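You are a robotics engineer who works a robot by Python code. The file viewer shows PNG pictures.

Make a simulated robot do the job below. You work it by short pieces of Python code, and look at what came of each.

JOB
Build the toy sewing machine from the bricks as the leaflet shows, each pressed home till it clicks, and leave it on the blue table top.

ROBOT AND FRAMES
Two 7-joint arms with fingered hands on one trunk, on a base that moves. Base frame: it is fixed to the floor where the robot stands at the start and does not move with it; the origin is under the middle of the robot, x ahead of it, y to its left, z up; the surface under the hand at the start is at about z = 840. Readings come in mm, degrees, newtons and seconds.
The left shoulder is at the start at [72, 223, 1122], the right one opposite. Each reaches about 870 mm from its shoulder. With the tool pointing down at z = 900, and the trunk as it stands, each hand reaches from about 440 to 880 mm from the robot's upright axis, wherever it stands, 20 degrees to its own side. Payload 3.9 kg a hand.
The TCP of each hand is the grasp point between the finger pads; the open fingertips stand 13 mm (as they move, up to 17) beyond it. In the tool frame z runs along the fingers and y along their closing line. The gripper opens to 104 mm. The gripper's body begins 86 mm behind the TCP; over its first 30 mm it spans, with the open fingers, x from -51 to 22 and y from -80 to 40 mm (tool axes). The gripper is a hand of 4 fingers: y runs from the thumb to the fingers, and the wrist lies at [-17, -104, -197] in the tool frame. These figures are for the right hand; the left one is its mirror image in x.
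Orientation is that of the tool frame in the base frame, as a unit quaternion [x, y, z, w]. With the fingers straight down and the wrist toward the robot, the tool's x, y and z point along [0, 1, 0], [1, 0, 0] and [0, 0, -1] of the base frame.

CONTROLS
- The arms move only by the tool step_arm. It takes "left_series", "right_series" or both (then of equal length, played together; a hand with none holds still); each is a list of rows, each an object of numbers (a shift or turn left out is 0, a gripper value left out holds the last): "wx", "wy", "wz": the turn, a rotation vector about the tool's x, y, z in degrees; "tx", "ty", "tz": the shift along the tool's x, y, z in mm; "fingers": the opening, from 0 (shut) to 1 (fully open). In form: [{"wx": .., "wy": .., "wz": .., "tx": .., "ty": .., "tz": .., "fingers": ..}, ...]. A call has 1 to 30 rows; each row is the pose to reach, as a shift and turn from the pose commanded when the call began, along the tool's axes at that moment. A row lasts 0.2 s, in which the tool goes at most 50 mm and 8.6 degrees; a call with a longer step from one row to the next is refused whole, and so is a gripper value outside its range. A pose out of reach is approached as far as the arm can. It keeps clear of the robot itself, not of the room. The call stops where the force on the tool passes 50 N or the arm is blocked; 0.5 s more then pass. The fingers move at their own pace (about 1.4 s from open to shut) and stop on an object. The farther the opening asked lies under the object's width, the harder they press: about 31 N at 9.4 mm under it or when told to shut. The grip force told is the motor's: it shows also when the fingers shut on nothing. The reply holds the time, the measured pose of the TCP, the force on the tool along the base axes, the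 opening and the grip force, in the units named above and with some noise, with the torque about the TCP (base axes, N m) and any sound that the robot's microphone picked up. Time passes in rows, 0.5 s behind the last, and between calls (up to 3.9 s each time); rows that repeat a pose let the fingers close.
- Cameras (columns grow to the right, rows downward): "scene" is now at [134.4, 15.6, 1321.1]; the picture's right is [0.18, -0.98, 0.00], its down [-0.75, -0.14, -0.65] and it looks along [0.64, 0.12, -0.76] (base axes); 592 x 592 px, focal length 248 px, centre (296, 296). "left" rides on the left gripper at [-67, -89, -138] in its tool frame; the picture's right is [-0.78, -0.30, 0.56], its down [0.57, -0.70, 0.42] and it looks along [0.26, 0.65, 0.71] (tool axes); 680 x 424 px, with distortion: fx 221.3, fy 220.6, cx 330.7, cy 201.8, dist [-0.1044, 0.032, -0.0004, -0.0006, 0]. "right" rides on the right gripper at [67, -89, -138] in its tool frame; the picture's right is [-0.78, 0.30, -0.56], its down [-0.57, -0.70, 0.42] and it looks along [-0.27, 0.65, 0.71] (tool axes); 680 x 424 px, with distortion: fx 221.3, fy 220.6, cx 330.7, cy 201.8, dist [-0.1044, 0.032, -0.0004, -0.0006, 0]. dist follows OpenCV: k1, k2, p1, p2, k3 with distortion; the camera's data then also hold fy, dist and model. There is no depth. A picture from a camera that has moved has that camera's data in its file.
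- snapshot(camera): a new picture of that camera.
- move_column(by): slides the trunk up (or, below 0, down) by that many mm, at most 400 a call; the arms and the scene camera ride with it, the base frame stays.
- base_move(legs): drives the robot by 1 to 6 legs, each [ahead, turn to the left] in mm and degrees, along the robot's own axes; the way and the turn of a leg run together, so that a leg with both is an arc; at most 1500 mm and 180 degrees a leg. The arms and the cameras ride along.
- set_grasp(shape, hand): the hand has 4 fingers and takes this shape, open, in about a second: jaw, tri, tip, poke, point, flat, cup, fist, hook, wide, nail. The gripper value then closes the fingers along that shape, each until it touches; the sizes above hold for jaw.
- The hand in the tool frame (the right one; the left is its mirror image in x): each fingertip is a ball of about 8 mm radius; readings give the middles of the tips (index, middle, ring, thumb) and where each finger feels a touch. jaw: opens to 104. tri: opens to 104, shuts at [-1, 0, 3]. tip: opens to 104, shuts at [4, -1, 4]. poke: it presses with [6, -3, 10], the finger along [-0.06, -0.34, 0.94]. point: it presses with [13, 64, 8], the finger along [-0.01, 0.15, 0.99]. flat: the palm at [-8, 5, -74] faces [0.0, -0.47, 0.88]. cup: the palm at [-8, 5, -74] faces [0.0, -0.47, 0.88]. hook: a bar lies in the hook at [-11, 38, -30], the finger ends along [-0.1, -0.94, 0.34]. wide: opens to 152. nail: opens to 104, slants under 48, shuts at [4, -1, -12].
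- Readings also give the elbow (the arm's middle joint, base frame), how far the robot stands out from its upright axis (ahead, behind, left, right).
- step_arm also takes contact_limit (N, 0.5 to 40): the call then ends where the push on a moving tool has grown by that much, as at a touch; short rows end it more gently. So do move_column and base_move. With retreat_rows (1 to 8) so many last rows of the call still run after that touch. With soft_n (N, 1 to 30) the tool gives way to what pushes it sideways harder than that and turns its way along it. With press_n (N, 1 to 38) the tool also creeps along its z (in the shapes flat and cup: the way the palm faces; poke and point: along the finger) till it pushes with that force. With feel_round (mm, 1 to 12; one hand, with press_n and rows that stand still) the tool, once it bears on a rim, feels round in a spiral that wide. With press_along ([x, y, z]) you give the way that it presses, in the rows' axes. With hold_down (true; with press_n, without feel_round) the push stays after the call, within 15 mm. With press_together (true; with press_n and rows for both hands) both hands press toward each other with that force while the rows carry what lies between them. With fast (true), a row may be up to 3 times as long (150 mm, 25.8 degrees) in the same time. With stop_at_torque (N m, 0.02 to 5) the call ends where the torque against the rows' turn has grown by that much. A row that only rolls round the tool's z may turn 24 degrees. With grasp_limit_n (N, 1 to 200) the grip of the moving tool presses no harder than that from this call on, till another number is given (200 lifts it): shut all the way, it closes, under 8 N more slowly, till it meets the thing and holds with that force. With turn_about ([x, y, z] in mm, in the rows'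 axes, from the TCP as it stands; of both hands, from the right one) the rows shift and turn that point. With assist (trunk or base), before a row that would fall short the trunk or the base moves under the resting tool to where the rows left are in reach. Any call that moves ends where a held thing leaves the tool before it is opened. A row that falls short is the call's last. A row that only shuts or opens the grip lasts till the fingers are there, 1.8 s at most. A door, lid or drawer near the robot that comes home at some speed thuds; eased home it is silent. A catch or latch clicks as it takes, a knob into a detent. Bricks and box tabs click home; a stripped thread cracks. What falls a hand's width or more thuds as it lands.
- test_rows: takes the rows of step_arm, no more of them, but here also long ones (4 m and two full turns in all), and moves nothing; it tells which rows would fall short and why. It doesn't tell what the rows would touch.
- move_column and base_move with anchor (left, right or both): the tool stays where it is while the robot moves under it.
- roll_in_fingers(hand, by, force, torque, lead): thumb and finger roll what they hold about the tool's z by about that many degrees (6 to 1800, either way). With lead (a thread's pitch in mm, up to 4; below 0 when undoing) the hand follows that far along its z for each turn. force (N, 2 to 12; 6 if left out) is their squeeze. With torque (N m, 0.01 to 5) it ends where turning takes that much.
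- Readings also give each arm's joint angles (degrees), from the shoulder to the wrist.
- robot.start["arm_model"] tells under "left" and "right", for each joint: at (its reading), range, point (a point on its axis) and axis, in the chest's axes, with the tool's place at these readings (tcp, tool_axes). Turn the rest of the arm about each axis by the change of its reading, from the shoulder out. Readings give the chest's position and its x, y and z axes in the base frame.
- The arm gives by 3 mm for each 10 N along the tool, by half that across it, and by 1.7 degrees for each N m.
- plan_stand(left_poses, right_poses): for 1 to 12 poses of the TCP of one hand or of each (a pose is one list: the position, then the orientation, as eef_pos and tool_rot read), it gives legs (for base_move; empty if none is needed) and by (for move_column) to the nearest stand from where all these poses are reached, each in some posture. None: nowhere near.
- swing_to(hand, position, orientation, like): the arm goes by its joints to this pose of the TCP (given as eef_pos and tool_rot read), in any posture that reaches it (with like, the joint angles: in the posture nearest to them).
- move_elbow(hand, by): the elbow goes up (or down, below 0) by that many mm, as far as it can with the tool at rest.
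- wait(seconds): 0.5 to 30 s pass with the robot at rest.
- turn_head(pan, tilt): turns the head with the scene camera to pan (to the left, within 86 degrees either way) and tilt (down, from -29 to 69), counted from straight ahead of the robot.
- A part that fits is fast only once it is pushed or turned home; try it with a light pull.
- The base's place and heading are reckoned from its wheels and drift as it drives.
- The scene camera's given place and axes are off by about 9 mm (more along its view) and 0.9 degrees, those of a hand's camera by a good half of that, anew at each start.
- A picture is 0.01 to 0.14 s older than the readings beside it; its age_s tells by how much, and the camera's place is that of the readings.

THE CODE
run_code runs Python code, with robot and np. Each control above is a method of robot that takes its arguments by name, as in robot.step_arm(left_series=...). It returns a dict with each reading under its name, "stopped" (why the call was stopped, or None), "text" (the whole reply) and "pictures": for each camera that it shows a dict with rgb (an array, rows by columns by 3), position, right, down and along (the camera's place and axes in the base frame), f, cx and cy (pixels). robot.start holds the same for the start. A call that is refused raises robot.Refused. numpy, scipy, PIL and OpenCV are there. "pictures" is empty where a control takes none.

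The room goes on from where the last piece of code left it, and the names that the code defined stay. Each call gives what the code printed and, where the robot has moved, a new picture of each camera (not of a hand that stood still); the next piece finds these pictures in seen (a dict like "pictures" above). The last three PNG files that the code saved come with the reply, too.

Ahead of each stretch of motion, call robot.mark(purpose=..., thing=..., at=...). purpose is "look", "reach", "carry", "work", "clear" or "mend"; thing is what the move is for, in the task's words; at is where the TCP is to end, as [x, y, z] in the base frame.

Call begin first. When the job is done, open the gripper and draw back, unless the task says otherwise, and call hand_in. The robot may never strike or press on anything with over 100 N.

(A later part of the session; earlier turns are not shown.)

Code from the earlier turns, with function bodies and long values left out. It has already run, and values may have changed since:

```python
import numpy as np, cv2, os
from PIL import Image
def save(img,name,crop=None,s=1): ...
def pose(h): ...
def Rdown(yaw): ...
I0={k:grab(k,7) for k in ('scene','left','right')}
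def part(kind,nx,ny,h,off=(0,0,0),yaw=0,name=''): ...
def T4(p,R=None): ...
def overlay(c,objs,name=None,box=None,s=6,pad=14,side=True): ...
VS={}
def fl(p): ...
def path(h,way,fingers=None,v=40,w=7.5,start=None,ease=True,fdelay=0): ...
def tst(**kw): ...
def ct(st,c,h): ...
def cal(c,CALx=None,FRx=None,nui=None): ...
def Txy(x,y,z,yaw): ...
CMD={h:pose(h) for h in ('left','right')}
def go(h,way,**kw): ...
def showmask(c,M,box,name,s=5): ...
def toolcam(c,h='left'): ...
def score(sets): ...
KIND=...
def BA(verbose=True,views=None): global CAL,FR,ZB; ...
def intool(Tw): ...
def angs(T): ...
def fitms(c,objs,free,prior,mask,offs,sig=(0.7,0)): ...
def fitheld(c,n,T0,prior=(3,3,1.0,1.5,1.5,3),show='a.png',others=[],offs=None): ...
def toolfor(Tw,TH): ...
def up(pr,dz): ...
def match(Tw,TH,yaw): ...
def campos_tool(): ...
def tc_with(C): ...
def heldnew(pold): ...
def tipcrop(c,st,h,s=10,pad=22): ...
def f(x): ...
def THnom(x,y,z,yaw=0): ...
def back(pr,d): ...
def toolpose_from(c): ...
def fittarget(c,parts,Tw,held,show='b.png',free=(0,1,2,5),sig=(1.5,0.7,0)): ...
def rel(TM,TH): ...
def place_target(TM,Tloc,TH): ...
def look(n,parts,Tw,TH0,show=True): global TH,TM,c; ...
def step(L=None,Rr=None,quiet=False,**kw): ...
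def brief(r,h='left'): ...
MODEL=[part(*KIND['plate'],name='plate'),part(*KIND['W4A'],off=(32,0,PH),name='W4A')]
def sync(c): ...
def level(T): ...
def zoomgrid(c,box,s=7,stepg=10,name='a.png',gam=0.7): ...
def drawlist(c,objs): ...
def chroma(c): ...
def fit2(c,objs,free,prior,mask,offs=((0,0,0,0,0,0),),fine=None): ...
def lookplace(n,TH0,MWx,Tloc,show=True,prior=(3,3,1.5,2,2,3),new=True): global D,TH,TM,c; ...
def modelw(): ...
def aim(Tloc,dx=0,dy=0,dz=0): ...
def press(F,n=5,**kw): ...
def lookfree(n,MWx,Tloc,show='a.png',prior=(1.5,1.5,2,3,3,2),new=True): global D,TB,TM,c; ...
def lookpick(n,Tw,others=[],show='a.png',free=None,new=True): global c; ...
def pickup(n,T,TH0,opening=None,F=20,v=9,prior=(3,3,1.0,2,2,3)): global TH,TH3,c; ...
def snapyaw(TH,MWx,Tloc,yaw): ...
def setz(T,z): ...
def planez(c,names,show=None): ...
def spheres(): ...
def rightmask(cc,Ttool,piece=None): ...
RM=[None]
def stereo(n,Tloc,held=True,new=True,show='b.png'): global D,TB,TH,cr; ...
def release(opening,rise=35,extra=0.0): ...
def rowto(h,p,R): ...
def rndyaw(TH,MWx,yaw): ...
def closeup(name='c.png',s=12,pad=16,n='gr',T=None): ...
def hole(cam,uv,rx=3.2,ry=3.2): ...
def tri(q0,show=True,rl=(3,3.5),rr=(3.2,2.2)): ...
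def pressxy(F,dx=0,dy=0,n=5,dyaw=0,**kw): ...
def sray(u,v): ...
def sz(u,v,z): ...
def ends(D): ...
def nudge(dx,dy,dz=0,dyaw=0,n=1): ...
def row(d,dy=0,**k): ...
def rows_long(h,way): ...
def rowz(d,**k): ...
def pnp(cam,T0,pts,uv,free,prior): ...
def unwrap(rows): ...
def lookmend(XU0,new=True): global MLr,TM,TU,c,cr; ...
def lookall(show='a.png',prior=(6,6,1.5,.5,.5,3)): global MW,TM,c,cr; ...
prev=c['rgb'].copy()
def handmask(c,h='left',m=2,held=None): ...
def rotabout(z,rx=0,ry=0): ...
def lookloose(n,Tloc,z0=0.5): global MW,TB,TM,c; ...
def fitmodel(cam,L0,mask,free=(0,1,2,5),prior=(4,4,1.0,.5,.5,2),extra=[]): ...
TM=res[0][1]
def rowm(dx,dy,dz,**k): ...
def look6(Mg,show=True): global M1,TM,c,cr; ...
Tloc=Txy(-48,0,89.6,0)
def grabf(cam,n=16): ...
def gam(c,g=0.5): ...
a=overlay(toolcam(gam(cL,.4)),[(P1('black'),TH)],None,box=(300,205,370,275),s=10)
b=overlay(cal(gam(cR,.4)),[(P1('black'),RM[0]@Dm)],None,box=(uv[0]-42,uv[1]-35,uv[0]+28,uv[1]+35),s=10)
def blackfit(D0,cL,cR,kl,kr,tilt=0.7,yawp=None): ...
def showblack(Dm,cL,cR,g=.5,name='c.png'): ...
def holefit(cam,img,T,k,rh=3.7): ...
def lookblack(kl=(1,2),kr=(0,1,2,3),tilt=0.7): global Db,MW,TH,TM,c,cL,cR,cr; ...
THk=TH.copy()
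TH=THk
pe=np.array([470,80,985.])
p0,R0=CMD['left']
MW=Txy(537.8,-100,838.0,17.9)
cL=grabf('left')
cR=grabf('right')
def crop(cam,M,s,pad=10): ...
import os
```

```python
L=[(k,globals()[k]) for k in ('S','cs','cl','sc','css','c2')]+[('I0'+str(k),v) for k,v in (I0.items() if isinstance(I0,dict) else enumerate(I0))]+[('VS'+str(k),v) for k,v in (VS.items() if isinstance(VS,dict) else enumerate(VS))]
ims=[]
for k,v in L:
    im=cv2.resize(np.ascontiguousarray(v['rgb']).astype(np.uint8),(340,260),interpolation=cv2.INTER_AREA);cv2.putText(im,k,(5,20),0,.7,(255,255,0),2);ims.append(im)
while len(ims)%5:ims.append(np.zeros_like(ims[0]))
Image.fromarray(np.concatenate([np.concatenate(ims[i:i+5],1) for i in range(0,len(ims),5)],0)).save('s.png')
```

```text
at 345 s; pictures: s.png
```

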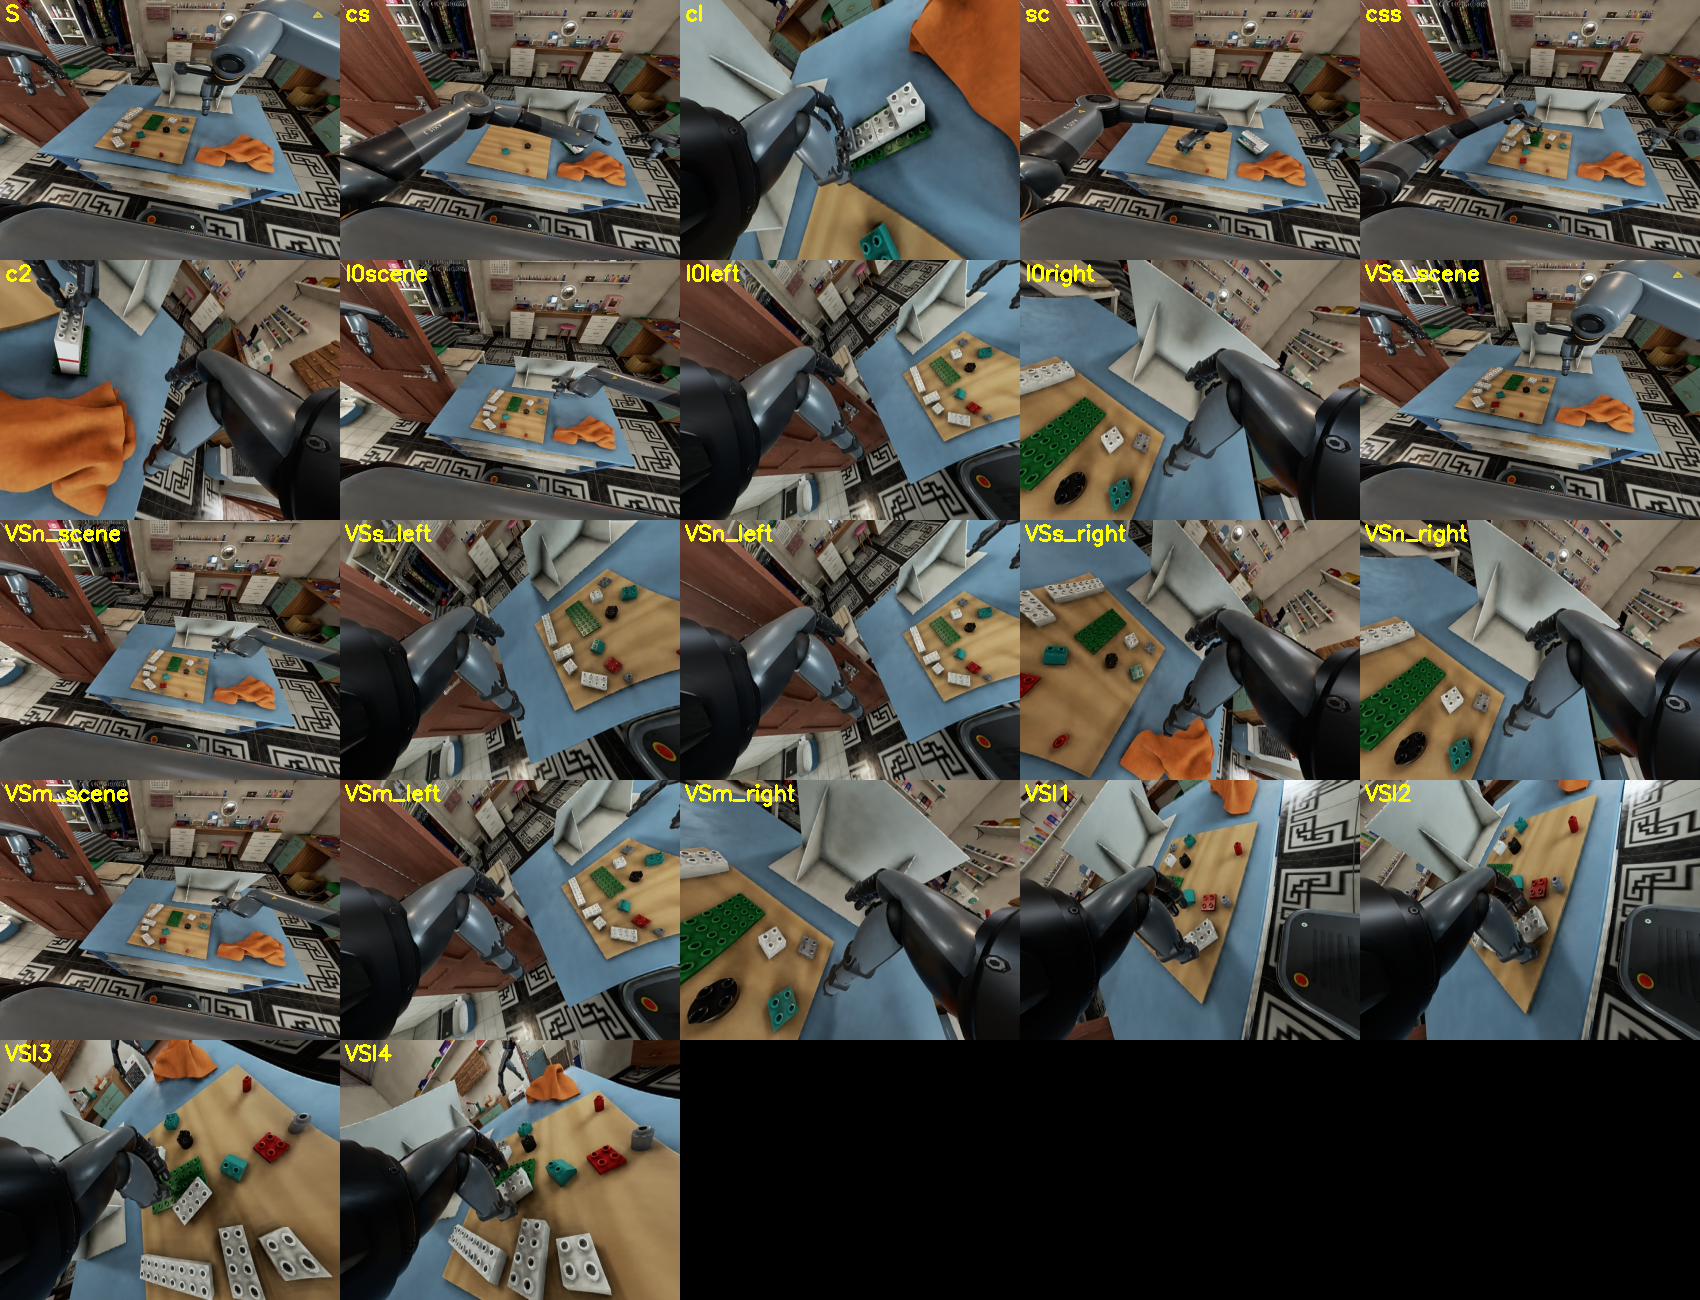

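```python
fs=sorted(os.listdir('pics'),key=lambda f:os.path.getmtime('pics/'+f)); print(len(fs),fs[:40],fs[-6:])
for f in ('l.png','r.png'): print(f,Image.open(f).size,os.path.getmtime(f)-os.path.getmtime('a.png'))
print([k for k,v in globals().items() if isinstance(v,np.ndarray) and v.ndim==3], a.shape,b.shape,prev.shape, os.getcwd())
```

```text
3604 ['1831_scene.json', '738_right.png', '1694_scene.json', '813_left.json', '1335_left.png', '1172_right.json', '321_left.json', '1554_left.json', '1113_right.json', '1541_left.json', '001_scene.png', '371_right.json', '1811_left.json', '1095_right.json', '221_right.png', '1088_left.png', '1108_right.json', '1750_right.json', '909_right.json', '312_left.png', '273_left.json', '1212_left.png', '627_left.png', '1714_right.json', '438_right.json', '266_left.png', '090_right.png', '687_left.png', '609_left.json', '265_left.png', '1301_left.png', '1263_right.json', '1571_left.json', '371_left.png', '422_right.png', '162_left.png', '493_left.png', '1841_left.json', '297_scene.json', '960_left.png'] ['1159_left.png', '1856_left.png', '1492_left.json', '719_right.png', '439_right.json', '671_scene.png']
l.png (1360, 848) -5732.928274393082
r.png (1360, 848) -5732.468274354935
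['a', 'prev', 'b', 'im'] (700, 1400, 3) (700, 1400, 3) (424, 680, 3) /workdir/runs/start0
at 345 s; pictures: none, as the robot has not moved
```

```python
fs=sorted([f for f in os.listdir('pics') if f.endswith('.png')],key=lambda f:int(f.split('_')[0]))
keep=[];last={}
for f in fs[:130]:
    im=np.array(Image.open('pics/'+f).convert('RGB'));k=f.split('_')[1];sm=cv2.resize(im,(240,170),interpolation=cv2.INTER_AREA)
    if k in last and np.abs(sm.astype(int)-last[k]).mean()<9:continue
    last[k]=sm.astype(int);sm=sm.copy();cv2.putText(sm,f[:-4],(3,16),0,.55,(255,255,0),2);keep.append(sm)
keep=keep[:42]
while len(keep)%7:keep.append(np.zeros_like(keep[0]))
Image.fromarray(np.concatenate([np.concatenate(keep[i:i+7],1) for i in range(0,len(keep),7)],0)).save('s.png')
```

```text
at 345 s; pictures: s.png
```

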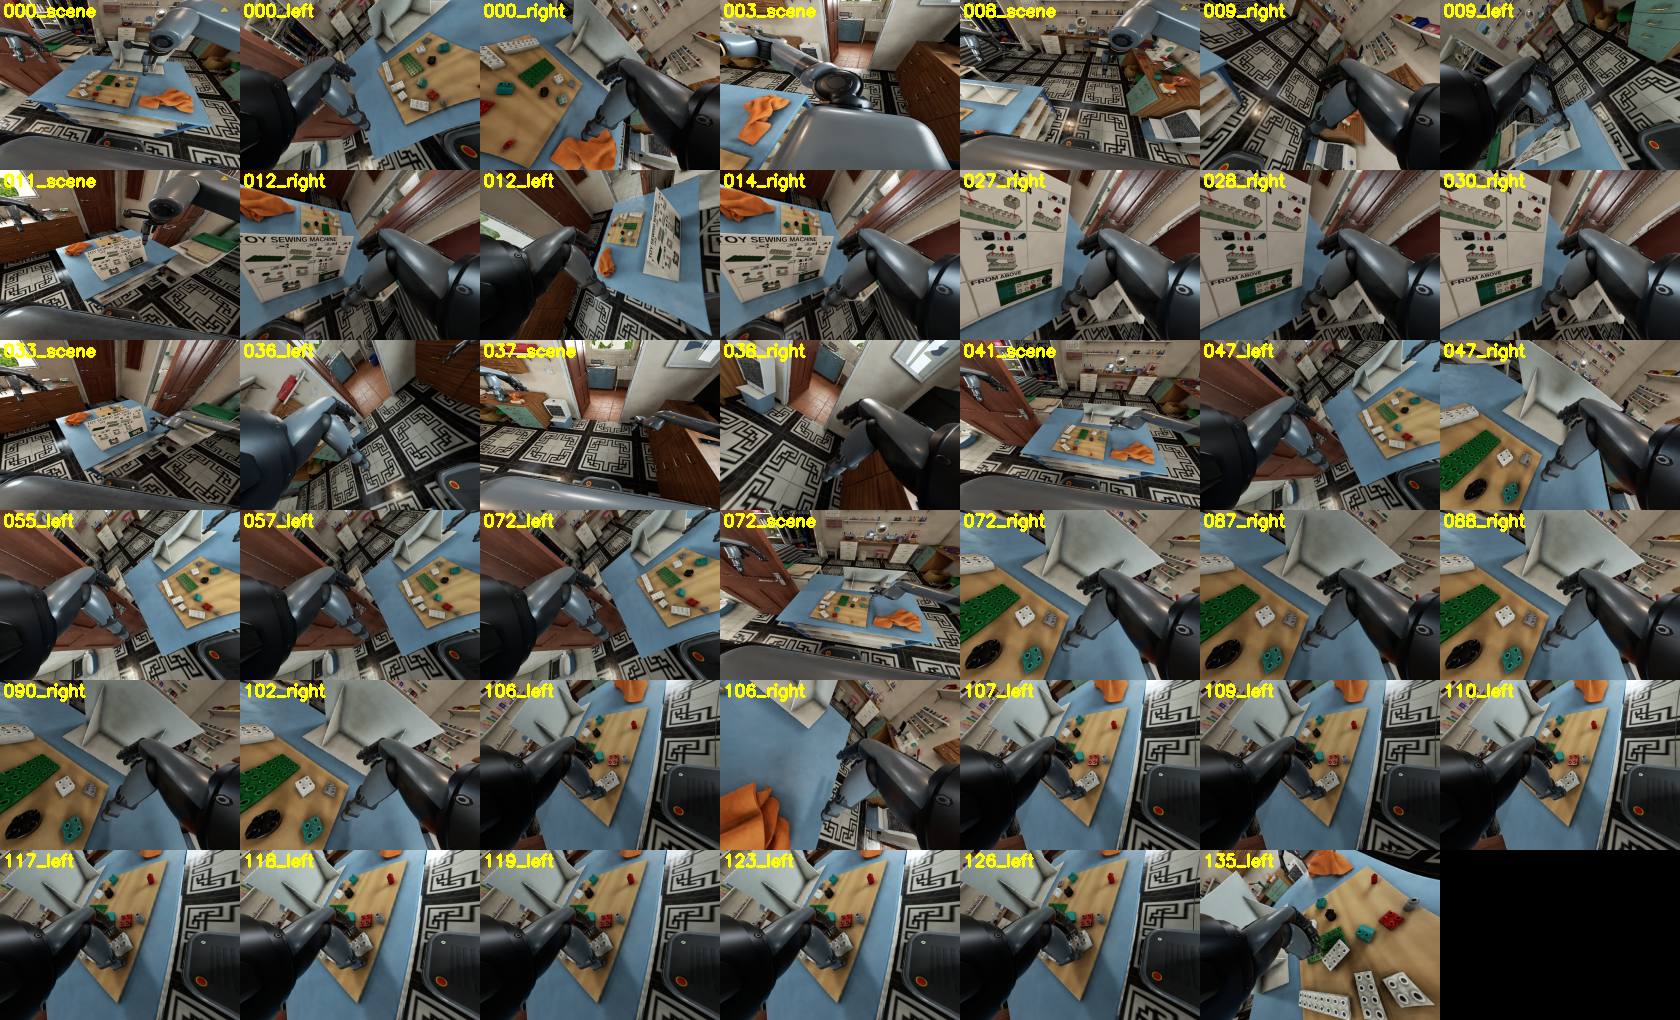

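```python
def avg(a,b):
    F=[f for f in fs if f.endswith('right.png') and a<=int(f.split('_')[0])<=b]
    return np.mean([np.array(Image.open('pics/'+f).convert('RGB')).astype(float) for f in F],0).round().astype(np.uint8)
save(avg(27,32),'a.png',crop=(0,0,340,424),s=3.5)
save(avg(13,24),'b.png',crop=(0,150,360,350),s=4.5)
```

```text
at 345 s; pictures: a.png, b.png
```

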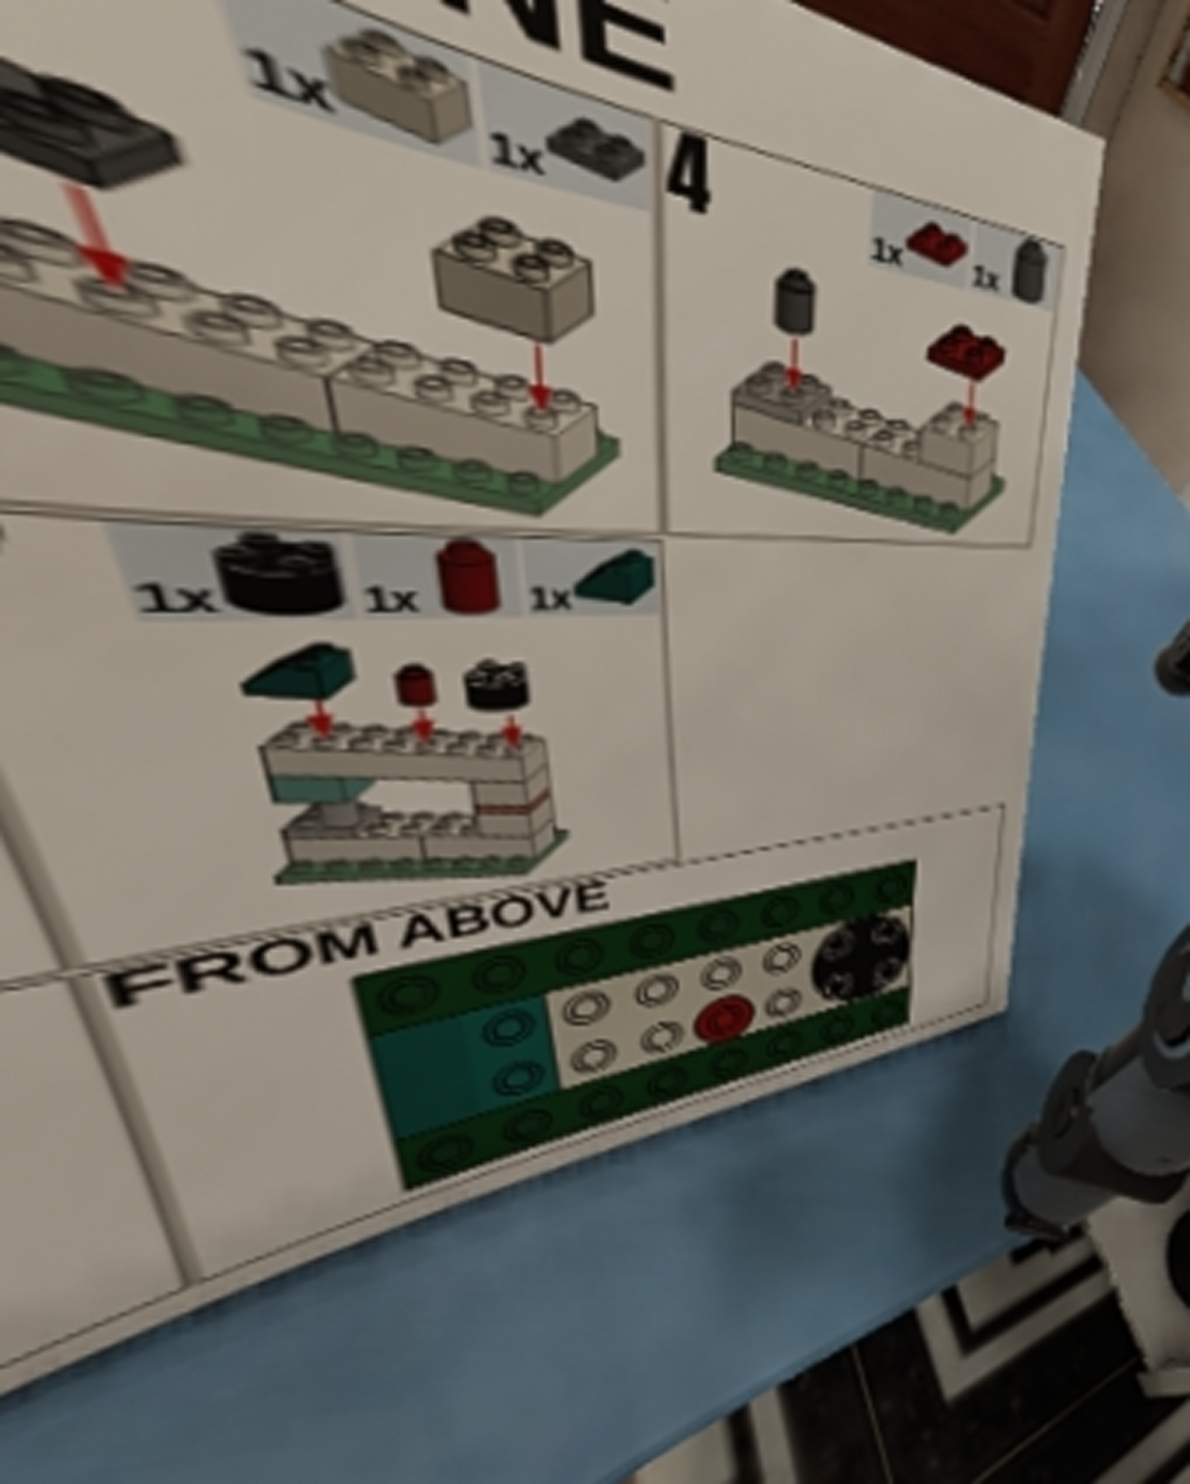

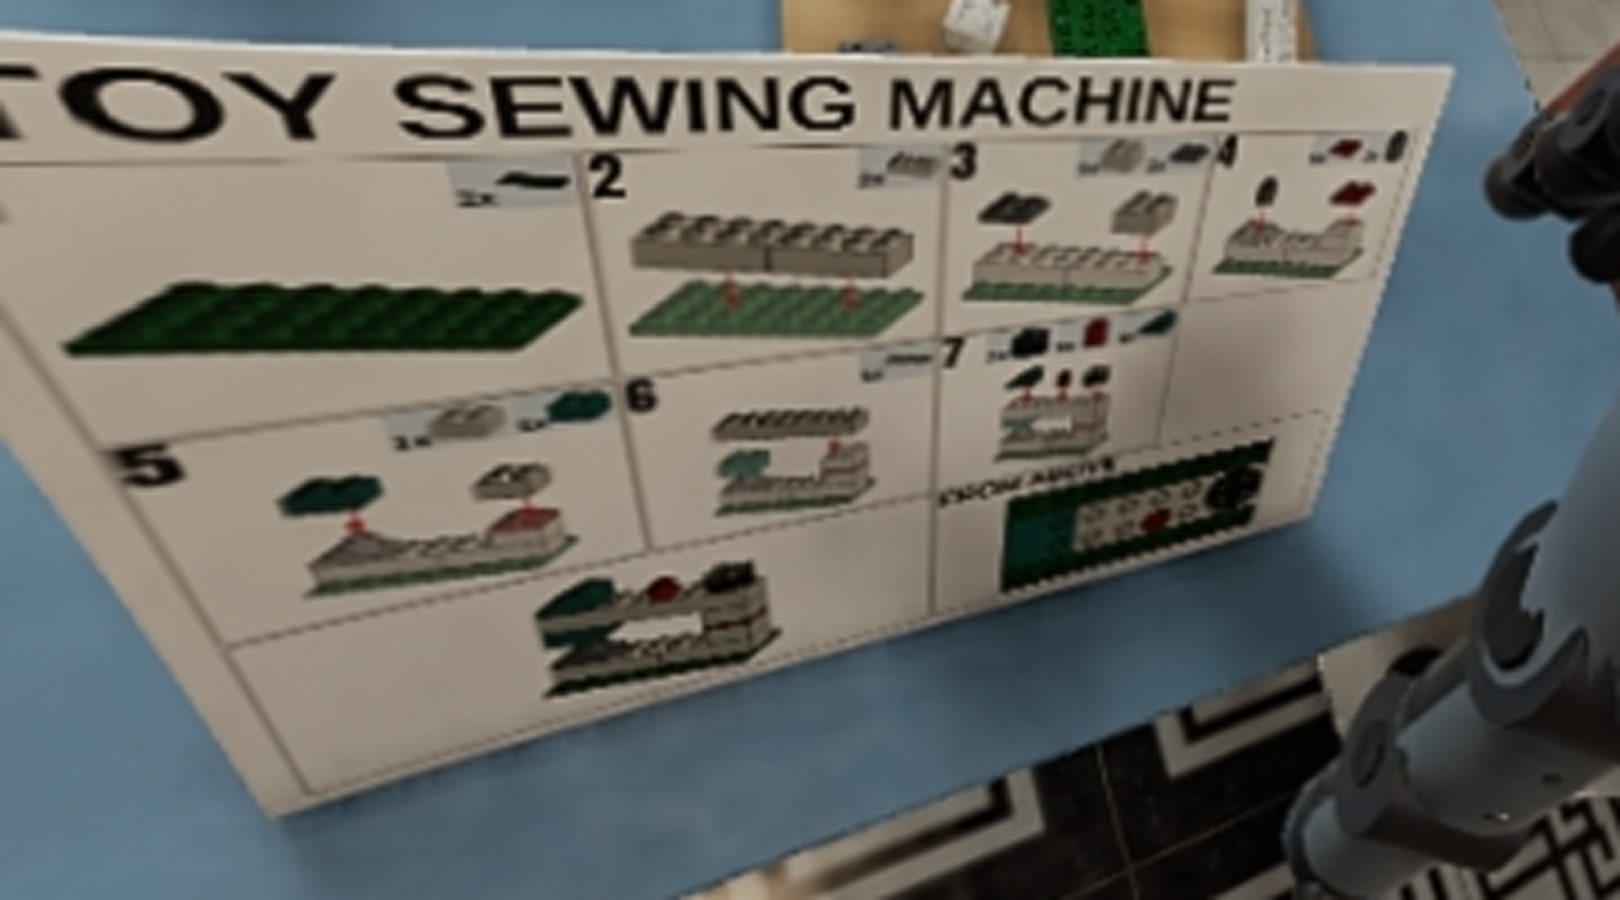

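Request:
hand_in()

```text
Handed in.
```

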